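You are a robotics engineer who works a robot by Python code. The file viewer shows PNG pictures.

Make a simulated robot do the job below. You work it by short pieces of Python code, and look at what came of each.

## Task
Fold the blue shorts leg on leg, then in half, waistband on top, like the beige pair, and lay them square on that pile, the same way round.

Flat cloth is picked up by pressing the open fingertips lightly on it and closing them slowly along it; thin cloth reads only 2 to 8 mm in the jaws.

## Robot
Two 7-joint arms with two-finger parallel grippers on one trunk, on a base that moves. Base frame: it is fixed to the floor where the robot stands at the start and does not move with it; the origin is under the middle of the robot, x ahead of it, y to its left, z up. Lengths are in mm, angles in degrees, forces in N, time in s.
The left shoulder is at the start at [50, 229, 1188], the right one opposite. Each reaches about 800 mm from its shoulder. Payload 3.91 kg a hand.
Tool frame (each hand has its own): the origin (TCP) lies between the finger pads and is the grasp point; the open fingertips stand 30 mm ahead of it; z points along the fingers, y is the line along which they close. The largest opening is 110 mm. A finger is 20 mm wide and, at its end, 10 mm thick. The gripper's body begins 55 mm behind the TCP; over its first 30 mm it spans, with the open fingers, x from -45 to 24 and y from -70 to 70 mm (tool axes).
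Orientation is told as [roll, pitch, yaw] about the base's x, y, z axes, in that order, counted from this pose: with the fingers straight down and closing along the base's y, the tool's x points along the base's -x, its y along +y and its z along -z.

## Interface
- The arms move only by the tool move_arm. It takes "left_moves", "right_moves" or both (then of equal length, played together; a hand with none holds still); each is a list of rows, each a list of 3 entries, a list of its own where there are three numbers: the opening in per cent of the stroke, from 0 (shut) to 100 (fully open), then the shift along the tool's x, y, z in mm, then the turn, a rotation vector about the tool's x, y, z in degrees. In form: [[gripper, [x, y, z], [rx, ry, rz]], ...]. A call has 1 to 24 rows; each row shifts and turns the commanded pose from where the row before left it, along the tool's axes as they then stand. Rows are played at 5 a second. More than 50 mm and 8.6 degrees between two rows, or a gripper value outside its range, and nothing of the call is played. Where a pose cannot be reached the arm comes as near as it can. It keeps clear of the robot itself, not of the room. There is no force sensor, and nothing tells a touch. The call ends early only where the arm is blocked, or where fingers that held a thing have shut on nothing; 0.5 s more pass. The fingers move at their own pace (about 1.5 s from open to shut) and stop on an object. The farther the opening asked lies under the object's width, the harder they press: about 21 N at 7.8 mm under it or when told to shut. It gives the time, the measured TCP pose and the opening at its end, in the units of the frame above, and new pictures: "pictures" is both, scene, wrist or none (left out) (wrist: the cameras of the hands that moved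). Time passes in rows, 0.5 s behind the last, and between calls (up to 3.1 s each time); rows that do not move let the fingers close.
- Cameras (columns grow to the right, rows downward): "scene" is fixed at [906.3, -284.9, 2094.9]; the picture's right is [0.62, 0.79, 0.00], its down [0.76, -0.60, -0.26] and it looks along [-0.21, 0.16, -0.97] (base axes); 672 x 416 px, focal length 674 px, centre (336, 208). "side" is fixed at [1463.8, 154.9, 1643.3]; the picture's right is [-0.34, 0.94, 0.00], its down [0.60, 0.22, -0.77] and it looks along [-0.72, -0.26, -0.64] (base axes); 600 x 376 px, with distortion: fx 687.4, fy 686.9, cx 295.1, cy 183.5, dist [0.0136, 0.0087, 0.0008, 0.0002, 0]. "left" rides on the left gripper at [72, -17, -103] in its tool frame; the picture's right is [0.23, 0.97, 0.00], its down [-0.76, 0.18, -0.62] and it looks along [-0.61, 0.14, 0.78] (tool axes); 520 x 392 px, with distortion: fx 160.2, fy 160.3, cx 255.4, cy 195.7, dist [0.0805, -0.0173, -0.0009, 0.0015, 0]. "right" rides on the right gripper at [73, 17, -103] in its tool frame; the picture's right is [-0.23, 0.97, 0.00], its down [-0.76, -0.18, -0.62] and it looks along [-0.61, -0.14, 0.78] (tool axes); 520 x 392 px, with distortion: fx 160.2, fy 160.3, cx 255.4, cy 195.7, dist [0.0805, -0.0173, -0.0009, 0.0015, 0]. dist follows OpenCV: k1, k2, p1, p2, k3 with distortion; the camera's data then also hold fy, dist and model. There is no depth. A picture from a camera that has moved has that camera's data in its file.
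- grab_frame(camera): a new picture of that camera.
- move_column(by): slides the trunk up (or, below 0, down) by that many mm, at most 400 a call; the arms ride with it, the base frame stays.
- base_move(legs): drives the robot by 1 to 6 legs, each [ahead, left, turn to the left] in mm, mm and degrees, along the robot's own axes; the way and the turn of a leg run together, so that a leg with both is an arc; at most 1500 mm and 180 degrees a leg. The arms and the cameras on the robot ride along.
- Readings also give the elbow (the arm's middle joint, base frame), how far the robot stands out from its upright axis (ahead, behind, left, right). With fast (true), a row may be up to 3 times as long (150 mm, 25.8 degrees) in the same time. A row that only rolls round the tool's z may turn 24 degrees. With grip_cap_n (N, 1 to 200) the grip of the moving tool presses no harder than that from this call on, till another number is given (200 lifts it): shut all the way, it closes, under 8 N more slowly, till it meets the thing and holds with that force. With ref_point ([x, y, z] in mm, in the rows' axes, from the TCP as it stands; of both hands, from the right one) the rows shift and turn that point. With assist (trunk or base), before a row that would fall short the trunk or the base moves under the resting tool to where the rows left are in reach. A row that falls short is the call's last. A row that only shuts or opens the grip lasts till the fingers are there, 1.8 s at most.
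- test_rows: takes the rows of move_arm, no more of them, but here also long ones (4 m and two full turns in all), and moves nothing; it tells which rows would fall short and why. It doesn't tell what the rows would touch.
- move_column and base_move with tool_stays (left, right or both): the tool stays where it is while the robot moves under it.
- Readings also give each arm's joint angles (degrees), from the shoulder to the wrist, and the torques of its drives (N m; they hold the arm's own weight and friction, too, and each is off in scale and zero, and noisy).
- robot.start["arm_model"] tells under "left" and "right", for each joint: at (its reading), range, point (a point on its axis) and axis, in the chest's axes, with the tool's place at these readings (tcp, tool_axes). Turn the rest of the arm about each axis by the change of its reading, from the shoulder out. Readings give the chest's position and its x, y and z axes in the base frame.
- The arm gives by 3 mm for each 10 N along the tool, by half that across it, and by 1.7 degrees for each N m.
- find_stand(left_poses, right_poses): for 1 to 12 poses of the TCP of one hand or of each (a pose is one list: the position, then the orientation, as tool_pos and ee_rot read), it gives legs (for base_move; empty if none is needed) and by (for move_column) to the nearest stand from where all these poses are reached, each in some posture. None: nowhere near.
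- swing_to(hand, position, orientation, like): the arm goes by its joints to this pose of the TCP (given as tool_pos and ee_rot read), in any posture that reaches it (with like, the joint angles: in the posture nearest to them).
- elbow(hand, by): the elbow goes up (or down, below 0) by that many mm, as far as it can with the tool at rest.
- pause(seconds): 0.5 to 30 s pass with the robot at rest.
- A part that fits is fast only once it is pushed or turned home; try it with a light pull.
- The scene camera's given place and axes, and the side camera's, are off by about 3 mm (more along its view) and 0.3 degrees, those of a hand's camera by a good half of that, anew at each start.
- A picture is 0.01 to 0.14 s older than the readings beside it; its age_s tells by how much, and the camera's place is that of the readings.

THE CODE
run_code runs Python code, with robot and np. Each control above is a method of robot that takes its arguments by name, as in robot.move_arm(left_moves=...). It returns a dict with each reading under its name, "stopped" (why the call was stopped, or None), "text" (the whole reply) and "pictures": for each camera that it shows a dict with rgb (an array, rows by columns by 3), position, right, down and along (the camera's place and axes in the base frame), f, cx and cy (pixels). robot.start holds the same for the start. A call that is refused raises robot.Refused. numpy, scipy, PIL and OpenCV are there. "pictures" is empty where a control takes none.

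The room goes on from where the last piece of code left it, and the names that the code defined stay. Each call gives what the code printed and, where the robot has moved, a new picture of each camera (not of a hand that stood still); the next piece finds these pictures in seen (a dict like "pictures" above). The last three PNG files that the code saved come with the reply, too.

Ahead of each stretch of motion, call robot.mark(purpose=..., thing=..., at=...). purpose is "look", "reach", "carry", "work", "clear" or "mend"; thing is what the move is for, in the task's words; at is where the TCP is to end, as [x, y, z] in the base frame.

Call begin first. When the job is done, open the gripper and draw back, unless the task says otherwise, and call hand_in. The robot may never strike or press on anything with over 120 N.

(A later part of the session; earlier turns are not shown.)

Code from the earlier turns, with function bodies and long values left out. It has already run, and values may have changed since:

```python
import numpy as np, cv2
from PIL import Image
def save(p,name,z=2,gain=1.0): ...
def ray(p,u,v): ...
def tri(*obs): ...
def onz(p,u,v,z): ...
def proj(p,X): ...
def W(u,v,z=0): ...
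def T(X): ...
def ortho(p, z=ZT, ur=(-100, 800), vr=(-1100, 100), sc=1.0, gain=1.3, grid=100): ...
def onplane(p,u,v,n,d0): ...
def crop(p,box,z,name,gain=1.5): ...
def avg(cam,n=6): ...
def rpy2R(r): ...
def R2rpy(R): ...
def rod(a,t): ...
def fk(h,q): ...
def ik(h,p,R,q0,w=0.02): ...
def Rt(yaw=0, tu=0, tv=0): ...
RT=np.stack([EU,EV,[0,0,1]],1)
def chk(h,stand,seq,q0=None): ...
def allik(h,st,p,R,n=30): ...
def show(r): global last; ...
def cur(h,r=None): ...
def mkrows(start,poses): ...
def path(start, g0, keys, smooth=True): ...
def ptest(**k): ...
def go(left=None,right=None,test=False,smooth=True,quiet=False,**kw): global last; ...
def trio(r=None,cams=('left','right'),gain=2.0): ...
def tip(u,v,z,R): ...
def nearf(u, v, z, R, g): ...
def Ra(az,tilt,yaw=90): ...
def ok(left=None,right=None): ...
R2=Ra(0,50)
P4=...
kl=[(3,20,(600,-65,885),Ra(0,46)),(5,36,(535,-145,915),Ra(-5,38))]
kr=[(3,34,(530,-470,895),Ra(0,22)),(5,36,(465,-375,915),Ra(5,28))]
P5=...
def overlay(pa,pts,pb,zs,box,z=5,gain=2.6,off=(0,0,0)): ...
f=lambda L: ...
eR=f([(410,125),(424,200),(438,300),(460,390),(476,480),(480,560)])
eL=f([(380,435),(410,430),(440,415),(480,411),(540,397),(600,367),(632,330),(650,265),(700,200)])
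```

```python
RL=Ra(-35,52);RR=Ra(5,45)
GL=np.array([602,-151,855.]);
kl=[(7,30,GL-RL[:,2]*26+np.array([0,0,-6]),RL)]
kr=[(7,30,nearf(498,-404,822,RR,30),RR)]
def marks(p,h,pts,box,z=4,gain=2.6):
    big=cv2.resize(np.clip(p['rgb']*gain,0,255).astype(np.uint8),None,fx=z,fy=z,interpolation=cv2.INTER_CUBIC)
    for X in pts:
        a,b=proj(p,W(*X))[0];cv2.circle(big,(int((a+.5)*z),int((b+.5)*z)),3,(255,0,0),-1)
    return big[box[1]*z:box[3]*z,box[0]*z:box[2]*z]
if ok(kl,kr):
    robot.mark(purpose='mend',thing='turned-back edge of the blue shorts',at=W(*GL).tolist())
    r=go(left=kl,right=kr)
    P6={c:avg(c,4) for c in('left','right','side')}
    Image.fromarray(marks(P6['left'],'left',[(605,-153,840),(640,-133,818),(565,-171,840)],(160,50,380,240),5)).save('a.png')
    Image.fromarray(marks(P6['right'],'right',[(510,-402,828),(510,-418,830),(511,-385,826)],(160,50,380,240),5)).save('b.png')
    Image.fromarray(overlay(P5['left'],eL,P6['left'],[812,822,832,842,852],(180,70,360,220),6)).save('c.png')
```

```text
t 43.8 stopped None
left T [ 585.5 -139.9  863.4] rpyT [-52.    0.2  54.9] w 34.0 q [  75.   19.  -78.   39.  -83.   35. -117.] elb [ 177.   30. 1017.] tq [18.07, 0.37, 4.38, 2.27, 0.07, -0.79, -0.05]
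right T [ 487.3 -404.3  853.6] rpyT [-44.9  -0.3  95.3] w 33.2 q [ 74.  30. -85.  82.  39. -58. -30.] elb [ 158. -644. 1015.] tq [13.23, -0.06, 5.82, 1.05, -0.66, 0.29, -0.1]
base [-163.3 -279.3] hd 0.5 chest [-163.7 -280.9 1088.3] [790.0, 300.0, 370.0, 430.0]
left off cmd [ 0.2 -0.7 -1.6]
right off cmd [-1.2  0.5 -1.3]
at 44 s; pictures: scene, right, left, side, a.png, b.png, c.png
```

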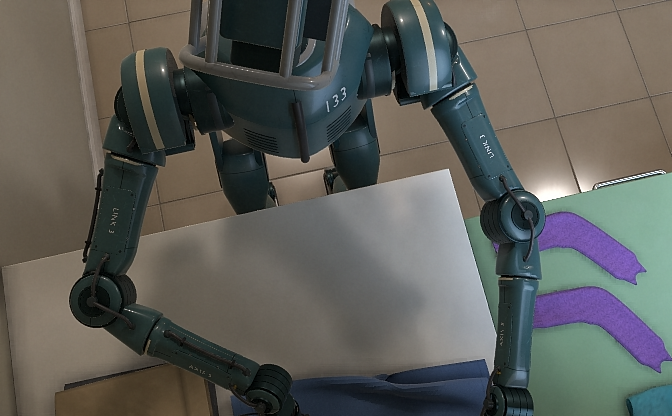

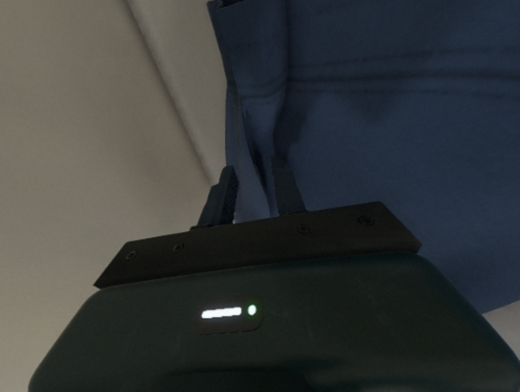

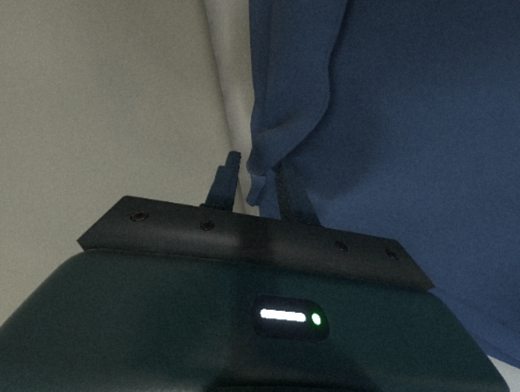

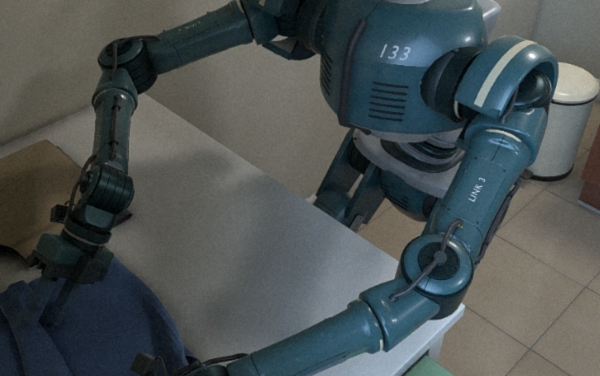

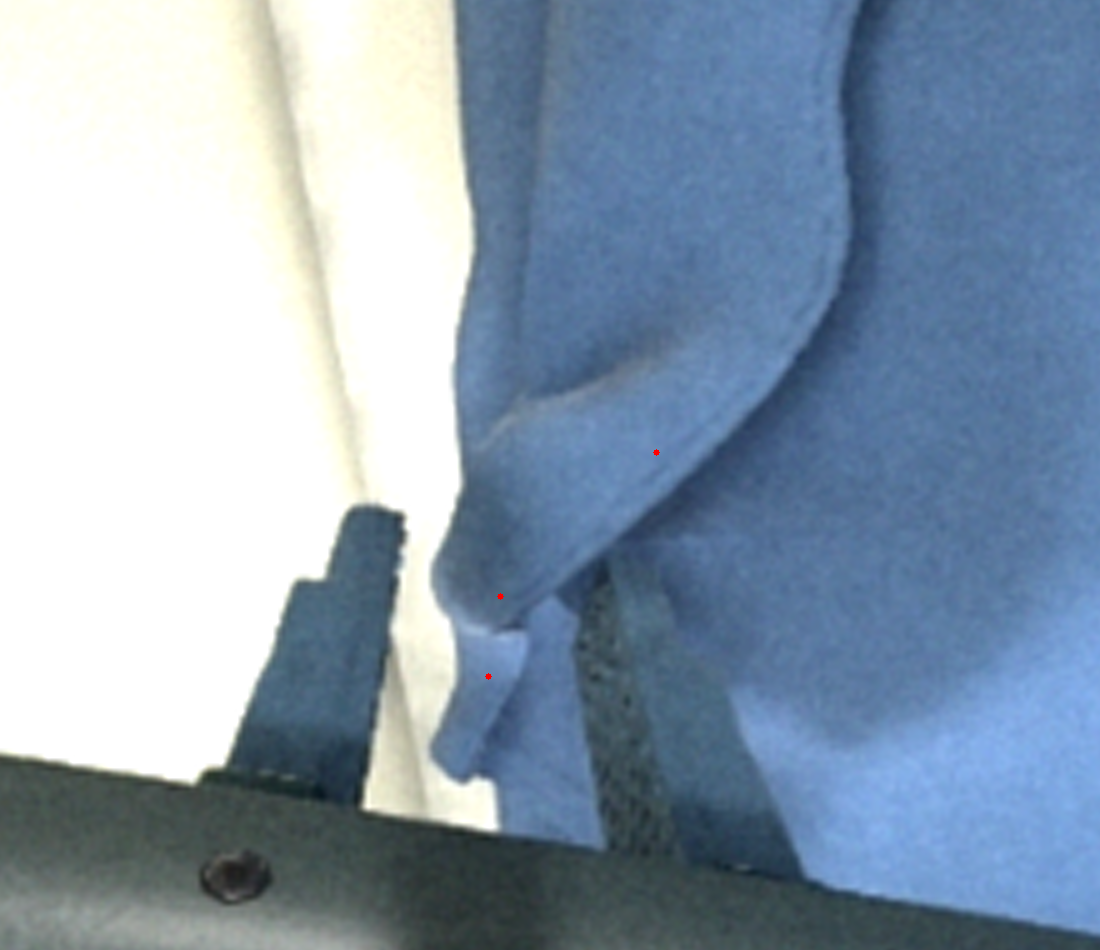

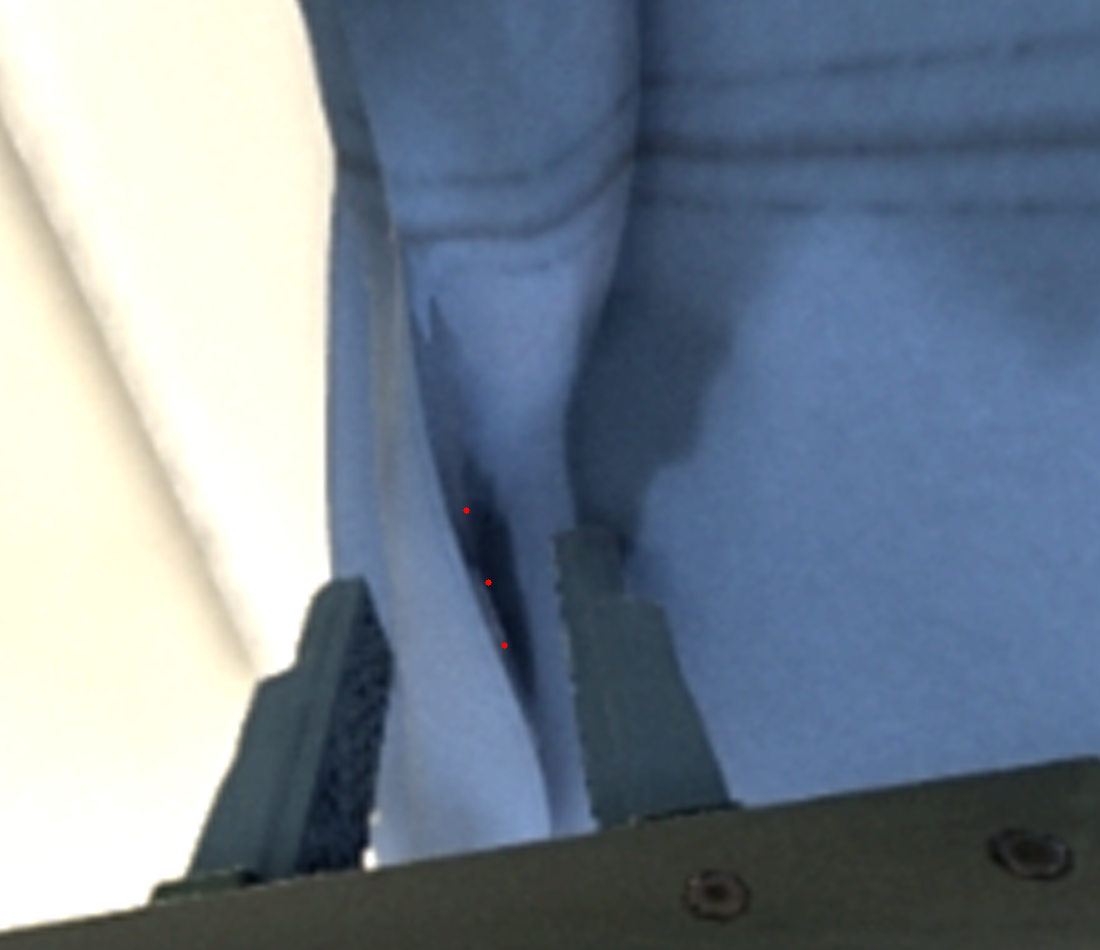

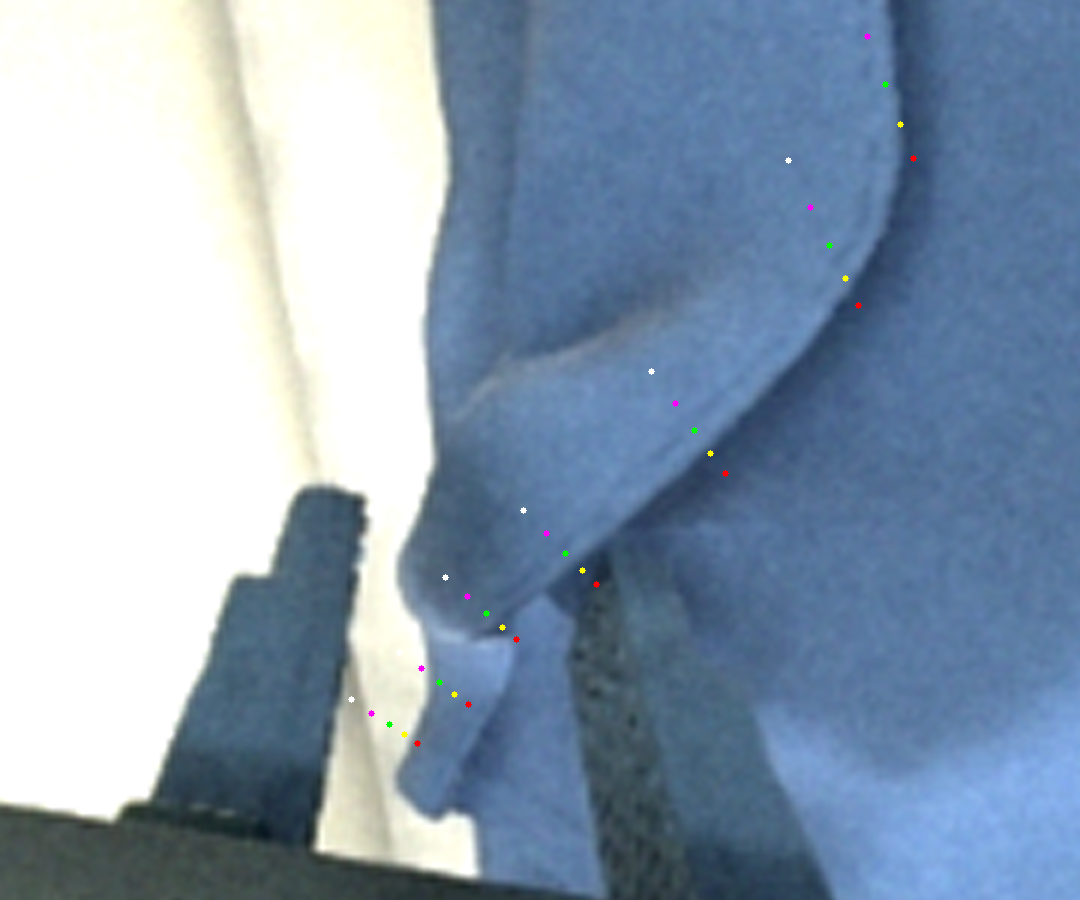

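```python
pL=nearf(615,-162,824,RL,30);pR=nearf(530,-396,821,RR,30)
kl=[(4,30,pL,RL),(6,0,pL+RL[:,2]*3+RL[:,1]*4,RL),(1,0,pL+RL[:,2]*3+RL[:,1]*4,RL)]
kr=[(4,30,pR,RR),(6,0,pR+RR[:,2]*5+RR[:,1]*7,RR),(1,0,pR+RR[:,2]*5+RR[:,1]*7,RR)]
def look(gain=2.6,box=(160,50,380,240),z=4):
    global PP
    PP={c:avg(c,3) for c in('left','right')}
    Image.fromarray(np.hstack([marks(PP[h],h,[],box,z,gain) for h in('left','right')])).save('a.png')
if ok(kl,kr):
    r=go(left=kl,right=kr);look()
```

```text
t 46.5 stopped None
left T [ 603.5 -155.   848.5] rpyT [-52.1   0.1  54.9] w 2.7 q [  76.    7.  -72.   18.  -77.   37. -133.] elb [ 187.  -32. 1017.] tq [18.85, -0.2, 2.7, 2.67, 0.34, -0.49, -0.07]
right T [ 517.9 -396.1  844.5] rpyT [-45.1  -0.3  95.3] w 2.7 q [ 74.  24. -84.  72.  41. -54. -34.] elb [ 169. -616. 1011.] tq [13.96, -0.34, 5.64, 0.95, -0.71, 0.43, -0.05]
base [-163.2 -279.2] hd 0.5 chest [-163.7 -280.9 1088.3] [800.0, 300.0, 310.0, 400.0]
left off cmd [-0.3 -0.8 -2. ]
right off cmd [-1.2  0.9 -0.9]
at 47 s; pictures: scene, right, left, side, a.png
```

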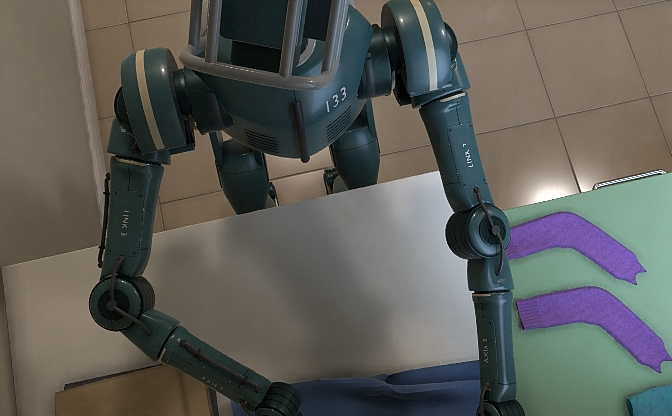

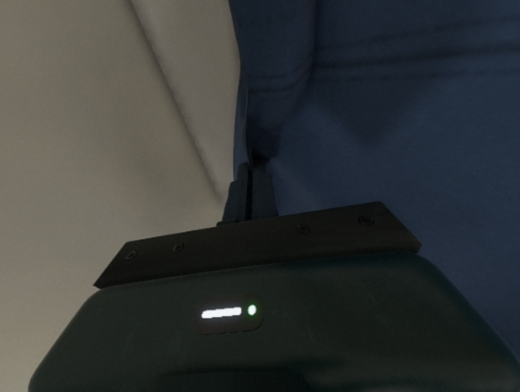

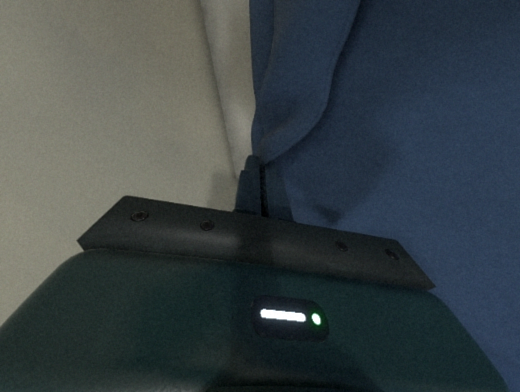

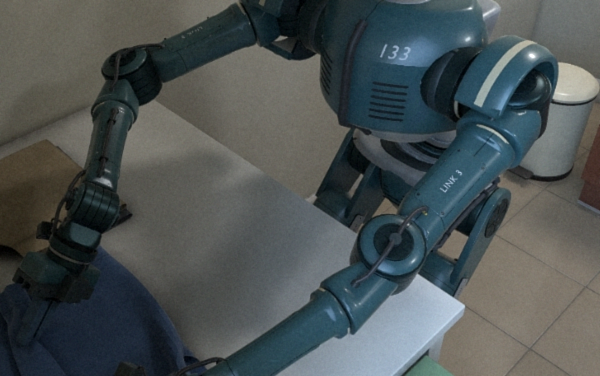

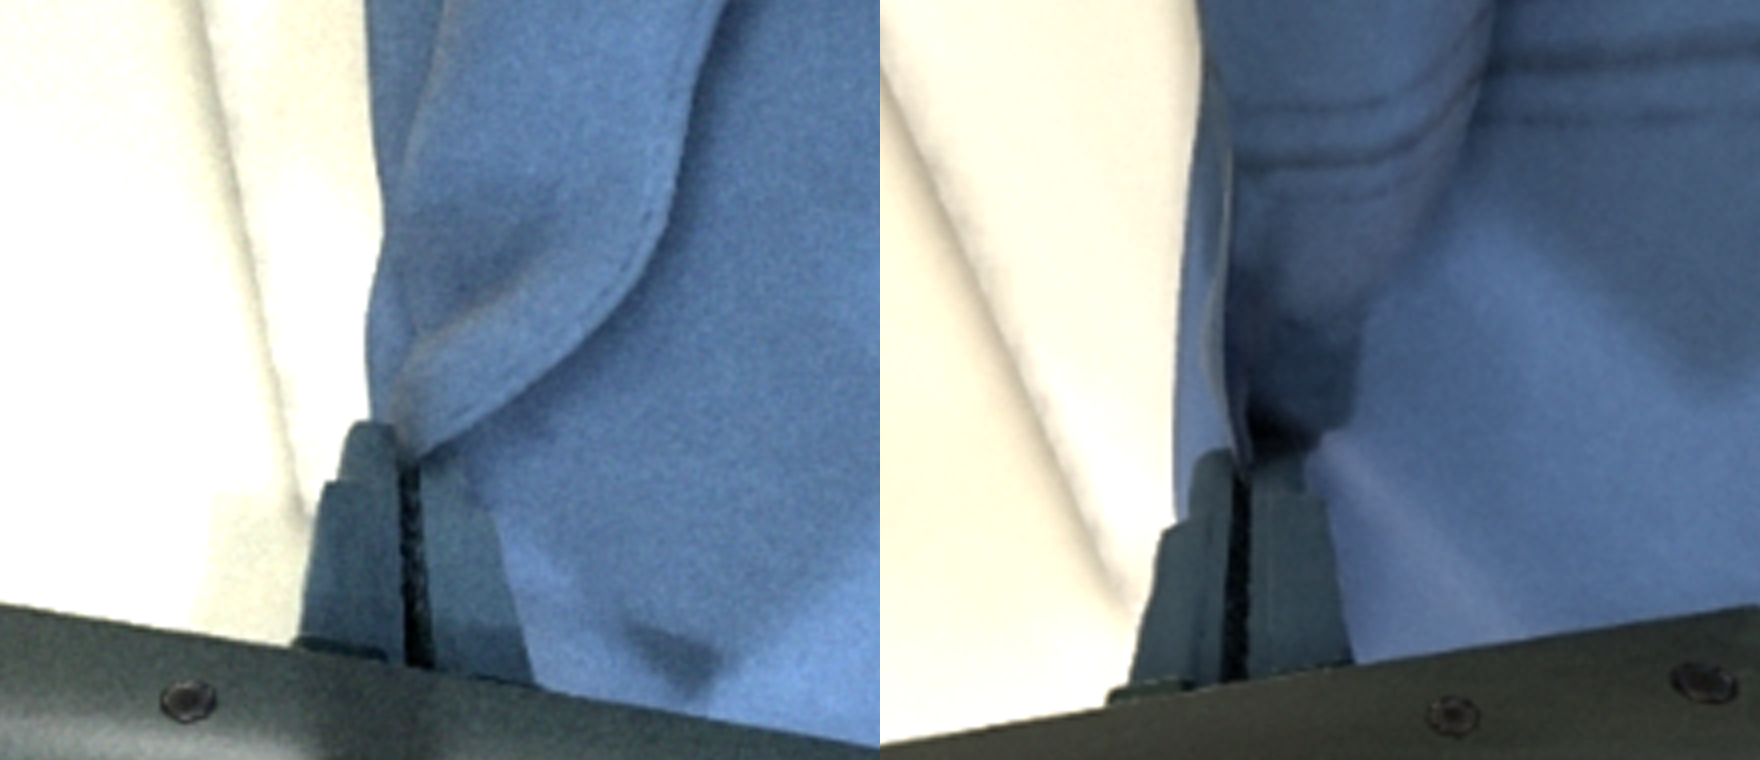

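```python
A1=Ra(-15,42);A2=Ra(0,33);B1=Ra(3,35);B2=Ra(0,22)
kl=[(5,0,tip(622,-135,885,A1),A1),(5,0,tip(600,-112,960,A2),A2)]
kr=[(5,0,tip(550,-397,868,B1),B1),(5,0,tip(545,-398,922,B2),B2)]
if ok(kl,kr):
    robot.mark(purpose='mend',thing='top leg of the blue shorts',at=W(*kl[-1][2]).tolist())
    r=go(left=kl,right=kr);look(box=(120,0,420,240),z=3)
    crop(avg('side',3),(0,180,300,376),4,'b.png',2.6)
```

```text
t 49.0 stopped None
left T [ 583.5 -114.6  983.3] rpyT [-32.9   0.6  89.8] w 2.7 q [ 96.   8. -93.  29. -97.  63. -67.] elb [ 194.  -25. 1120.] tq [20.34, 2.09, 2.24, -1.17, -1.18, -0.21, -0.06]
right T [ 532.8 -394.9  949. ] rpyT [-22.   -0.5  90.5] w 2.7 q [ 89.   8. -76.  41.  68. -79. -59.] elb [ 197. -535. 1087.] tq [15.52, 1.89, 3.02, -0.63, -1.4, -0.48, -0.07]
base [-163.3 -279.3] hd 0.5 chest [-163.5 -280.9 1088.3] [780.0, 300.0, 310.0, 320.0]
left off cmd [-0.1 -2.6 -1.9]
right off cmd [-1.   3.1 -0.8]
at 50 s; pictures: scene, right, left, side, a.png, b.png
```

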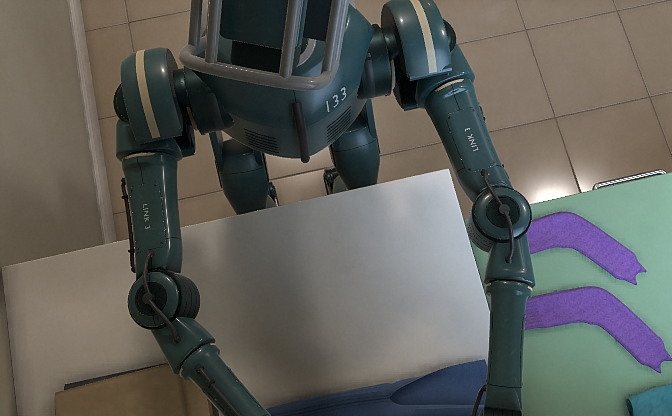

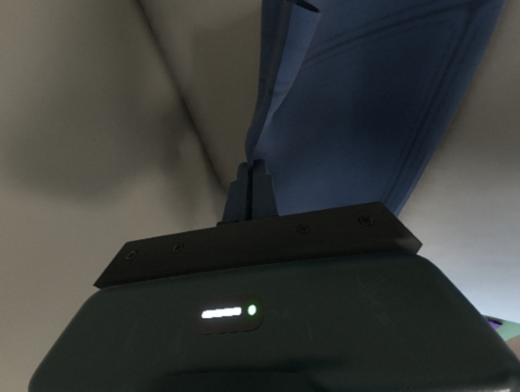

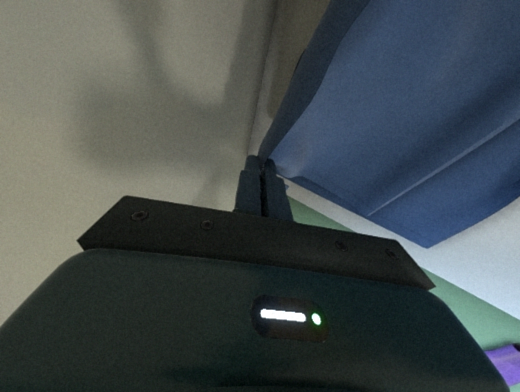

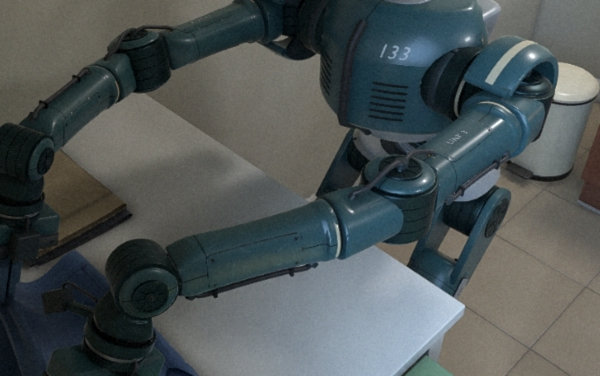

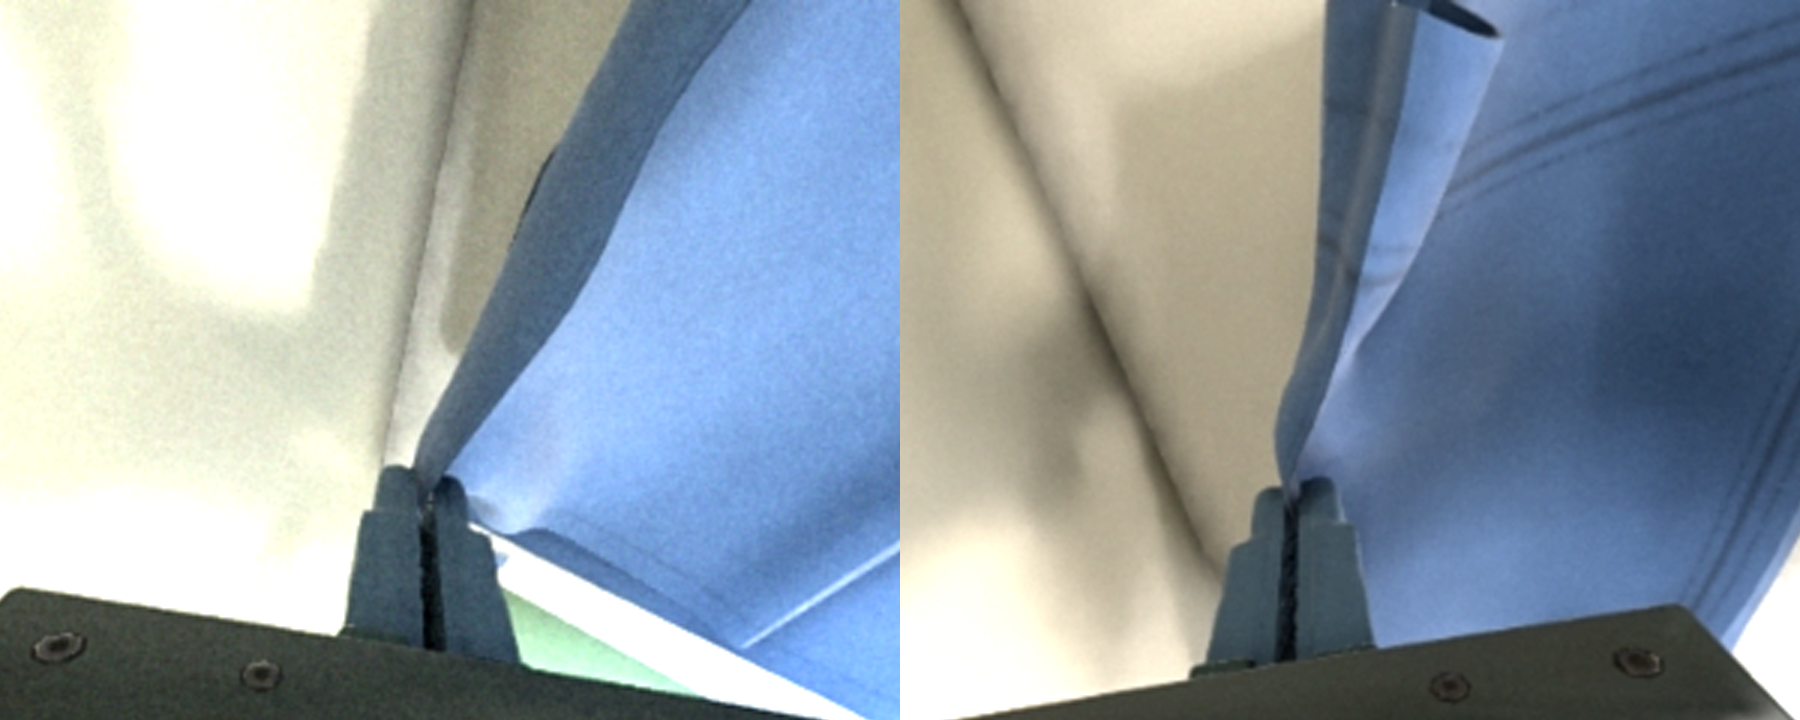

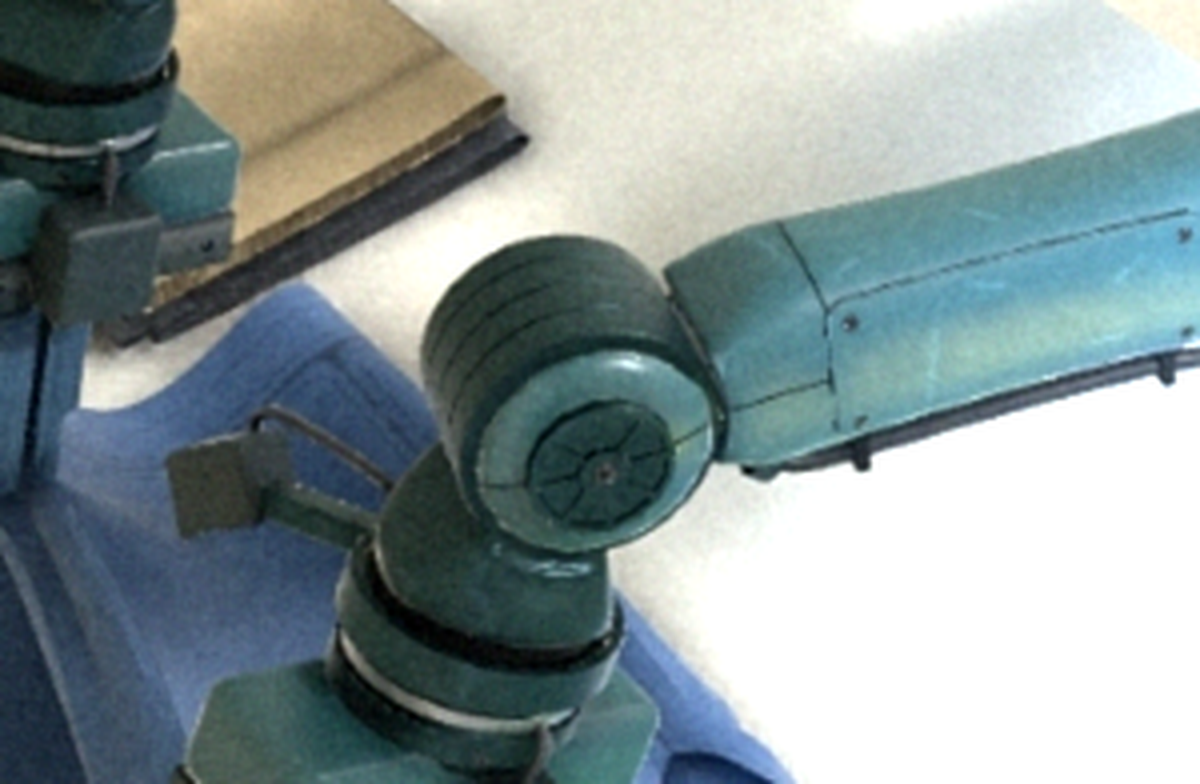

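```python
A1=Ra(0,24);A2=Ra(0,14);B1=Ra(0,18);B2=Ra(0,14)
kl=[(6,0,tip(470,-121,1035,A1),A1),(6,0,tip(340,-121,1112,A2),A2)]
kr=[(6,0,tip(445,-393,980,B1),B1),(6,0,tip(343,-393,1042,B2),B2)]
if ok(kl,kr):
    robot.mark(purpose='mend',thing='top leg of the blue shorts',at=W(*kl[-1][2]).tolist())
    r=go(left=kl,right=kr);look(box=(120,0,420,240),z=3)
    crop(avg('side',3),(0,80,360,376),4,'b.png',2.4)
    Image.fromarray(ortho(avg('scene',3),z=800,ur=(280,520),vr=(-600,30),sc=2.2,gain=2.2,grid=50)).save('c.png')
```

```text
t 53.0 stopped None
left T [ 333.6 -120.4 1139.7] rpyT [-13.7   0.3  90. ] w 2.7 q [119.  34. -88.  86. -78. 101. -36.] elb [ 119.  106. 1219.] tq [13.83, -1.67, 5.82, -2.02, -0.36, 0.2, -0.07]
right T [ 335.5 -393.  1070.2] rpyT [-14.   -0.1  90. ] w 2.7 q [ 103.   30.  -77.   93.   90. -102.  -27.] elb [ 158. -645. 1156.] tq [11.94, 0.34, 5.77, -1.49, -0.44, -0.38, -0.04]
base [-163.3 -279.3] hd 0.5 chest [-163.4 -280.8 1088.2] [540.0, 300.0, 450.0, 430.0]
left off cmd [ 0.8  0.6 -1.4]
right off cmd [-0.2 -0.  -0.9]
at 56 s; pictures: scene, right, left, side, a.png, b.png, c.png
```

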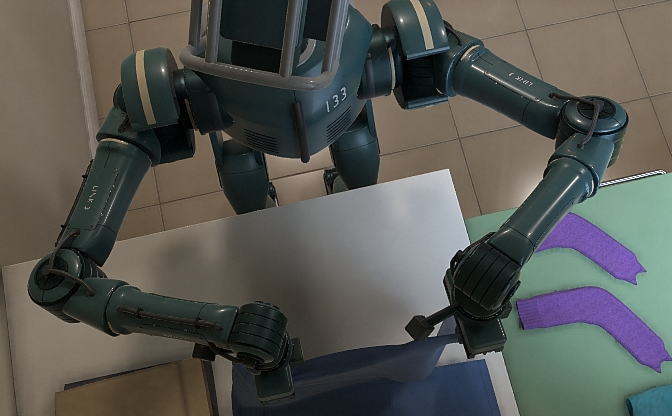

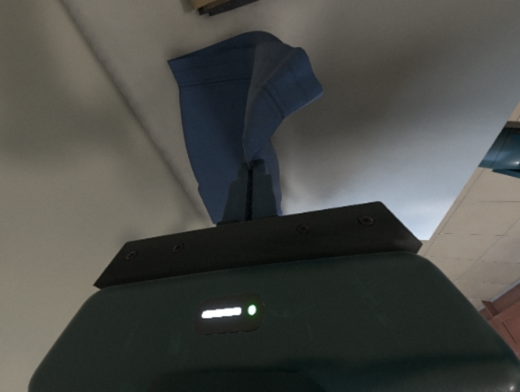

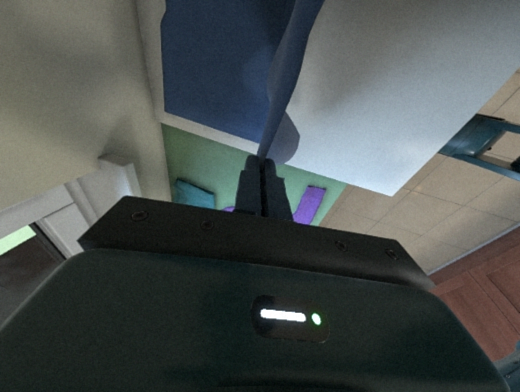

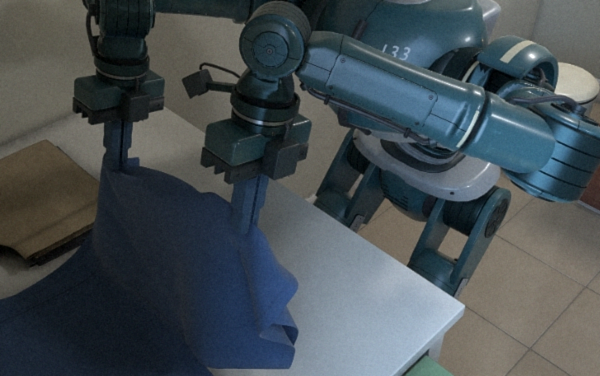

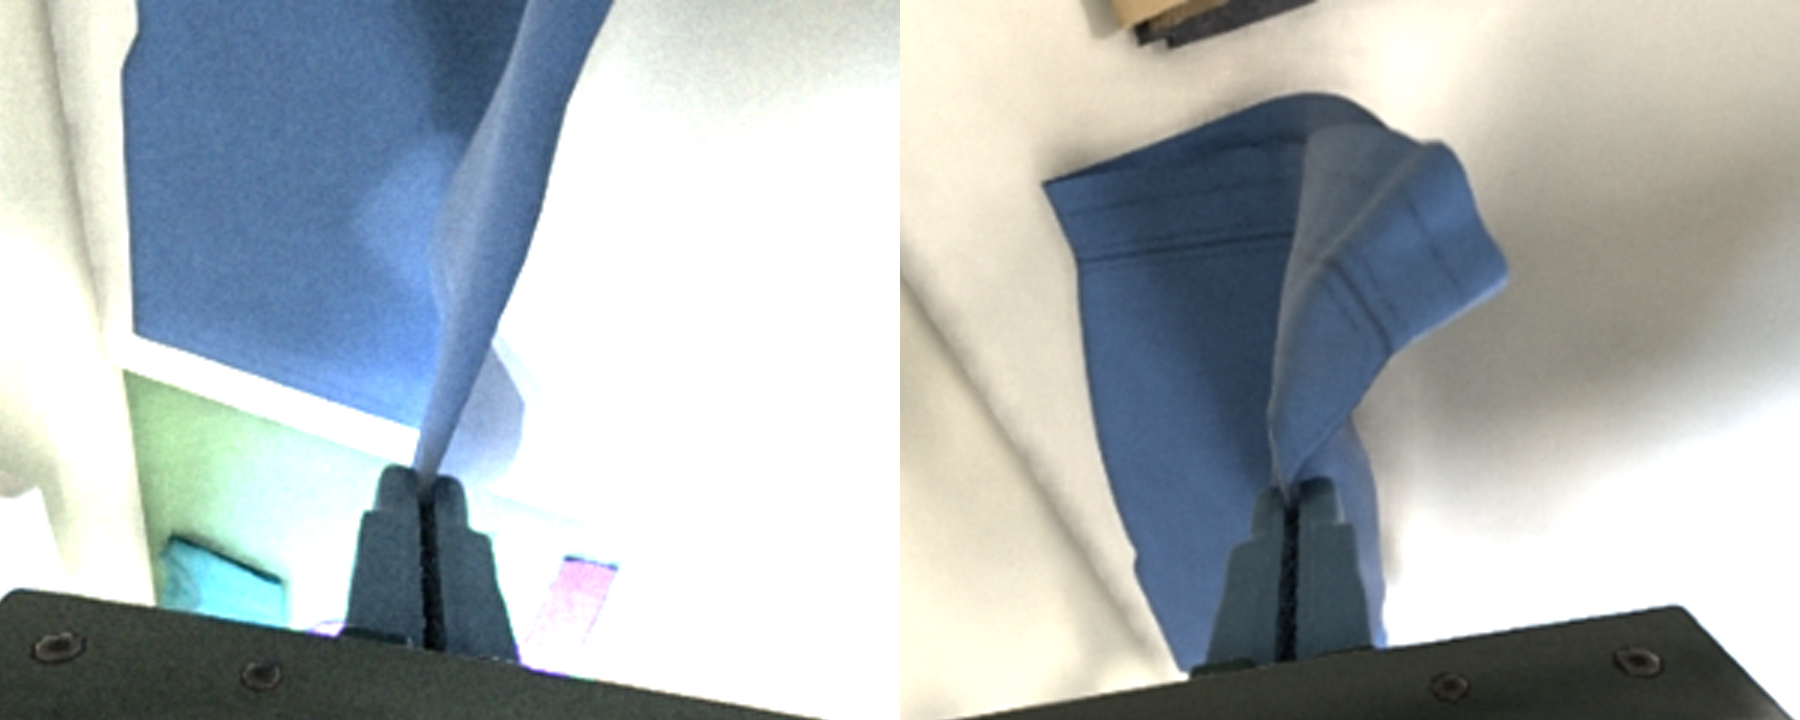

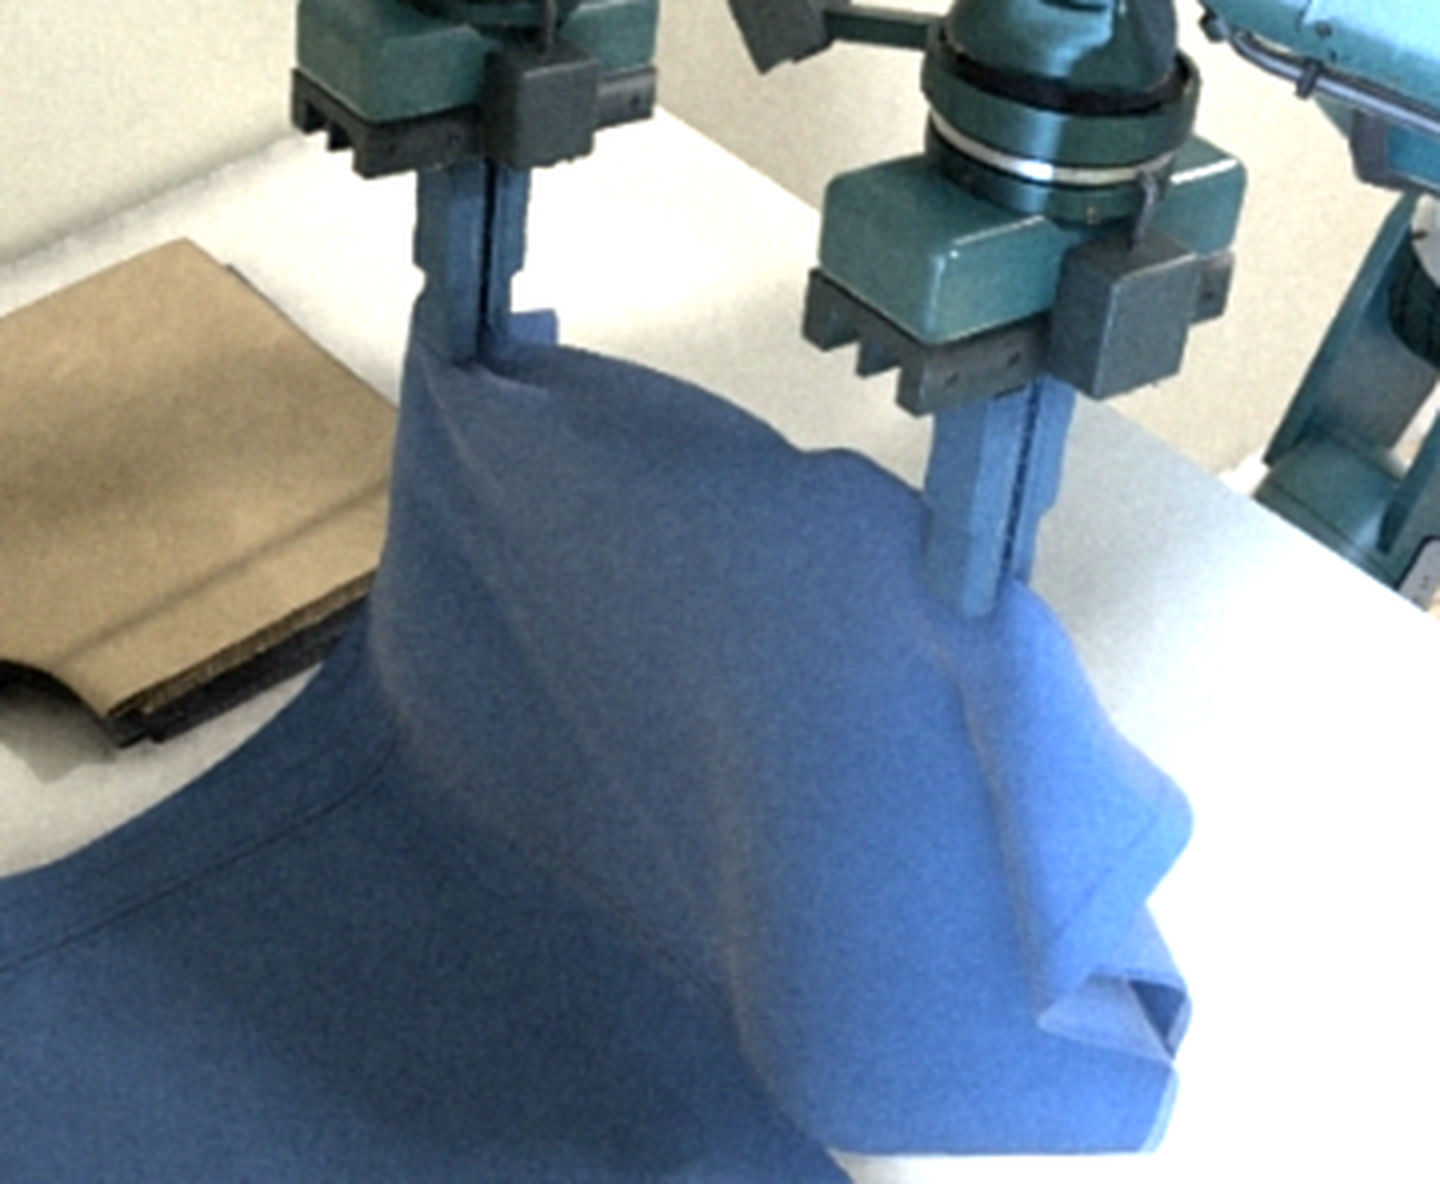

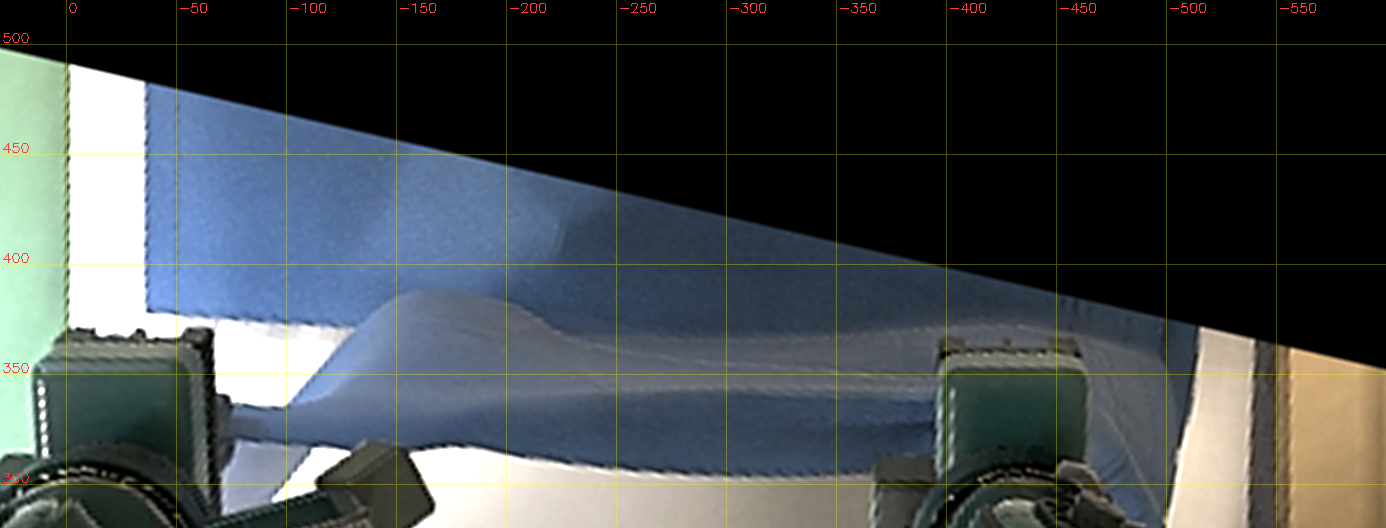

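```python
A1=Ra(0,12);B1=Ra(0,10)
kl=[(8,0,tip(470,-120,1016,A1),A1)]
kr=[(8,0,tip(443,-394,970,B1),B1)]
if ok(kl,kr):
    robot.mark(purpose='work',thing='fold the blue shorts leg on leg',at=W(630,-120,845).tolist())
    r=go(left=kl,right=kr,quiet=True)
    r=robot.base_move(legs=[[60,0,0]],tool_stays='both');show(r)
    CMD={'left':cur('left'),'right':cur('right')}
    look(box=(120,0,420,240),z=3)
    crop(avg('side',3),(0,80,360,376),4,'b.png',2.4)
    Image.fromarray(ortho(avg('scene',3),z=800,ur=(230,520),vr=(-600,30),sc=2.2,gain=2.2,grid=50)).save('c.png')
```

```text
left off cmd [ 0.4 -0.6 -2.1]
right off cmd [-0.7  0.1 -0.8]
t 61.1 stopped stopped in leg 1: the robot was blocked (the scanner: something stands in the base's way); the commanded pose is now the measured one
left T [ 463.4 -120.4 1043.9] rpyT [-11.8   0.2  89.9] w 2.7 q [106.  20. -93.  55. -86.  91. -55.] elb [ 174.   36. 1170.] tq [17.32, -1.16, 4.91, -0.73, -0.2, -0.13, -0.14]
right T [ 435.8 -393.9  998.4] rpyT [-9.9 -0.2 90.1] w 2.7 q [ 96.  20. -81.  65.  83. -95. -45.] elb [ 187. -593. 1122.] tq [14.23, -0.31, 5.1, -0.46, -0.38, -0.04, 0.0]
base [-161.3 -282.4] hd 0.2 chest [-161.7 -280.8 1088.2] [670.0, 300.0, 380.0, 380.0]
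at 61 s; pictures: scene, right, left, side, a.png, b.png, c.png
```

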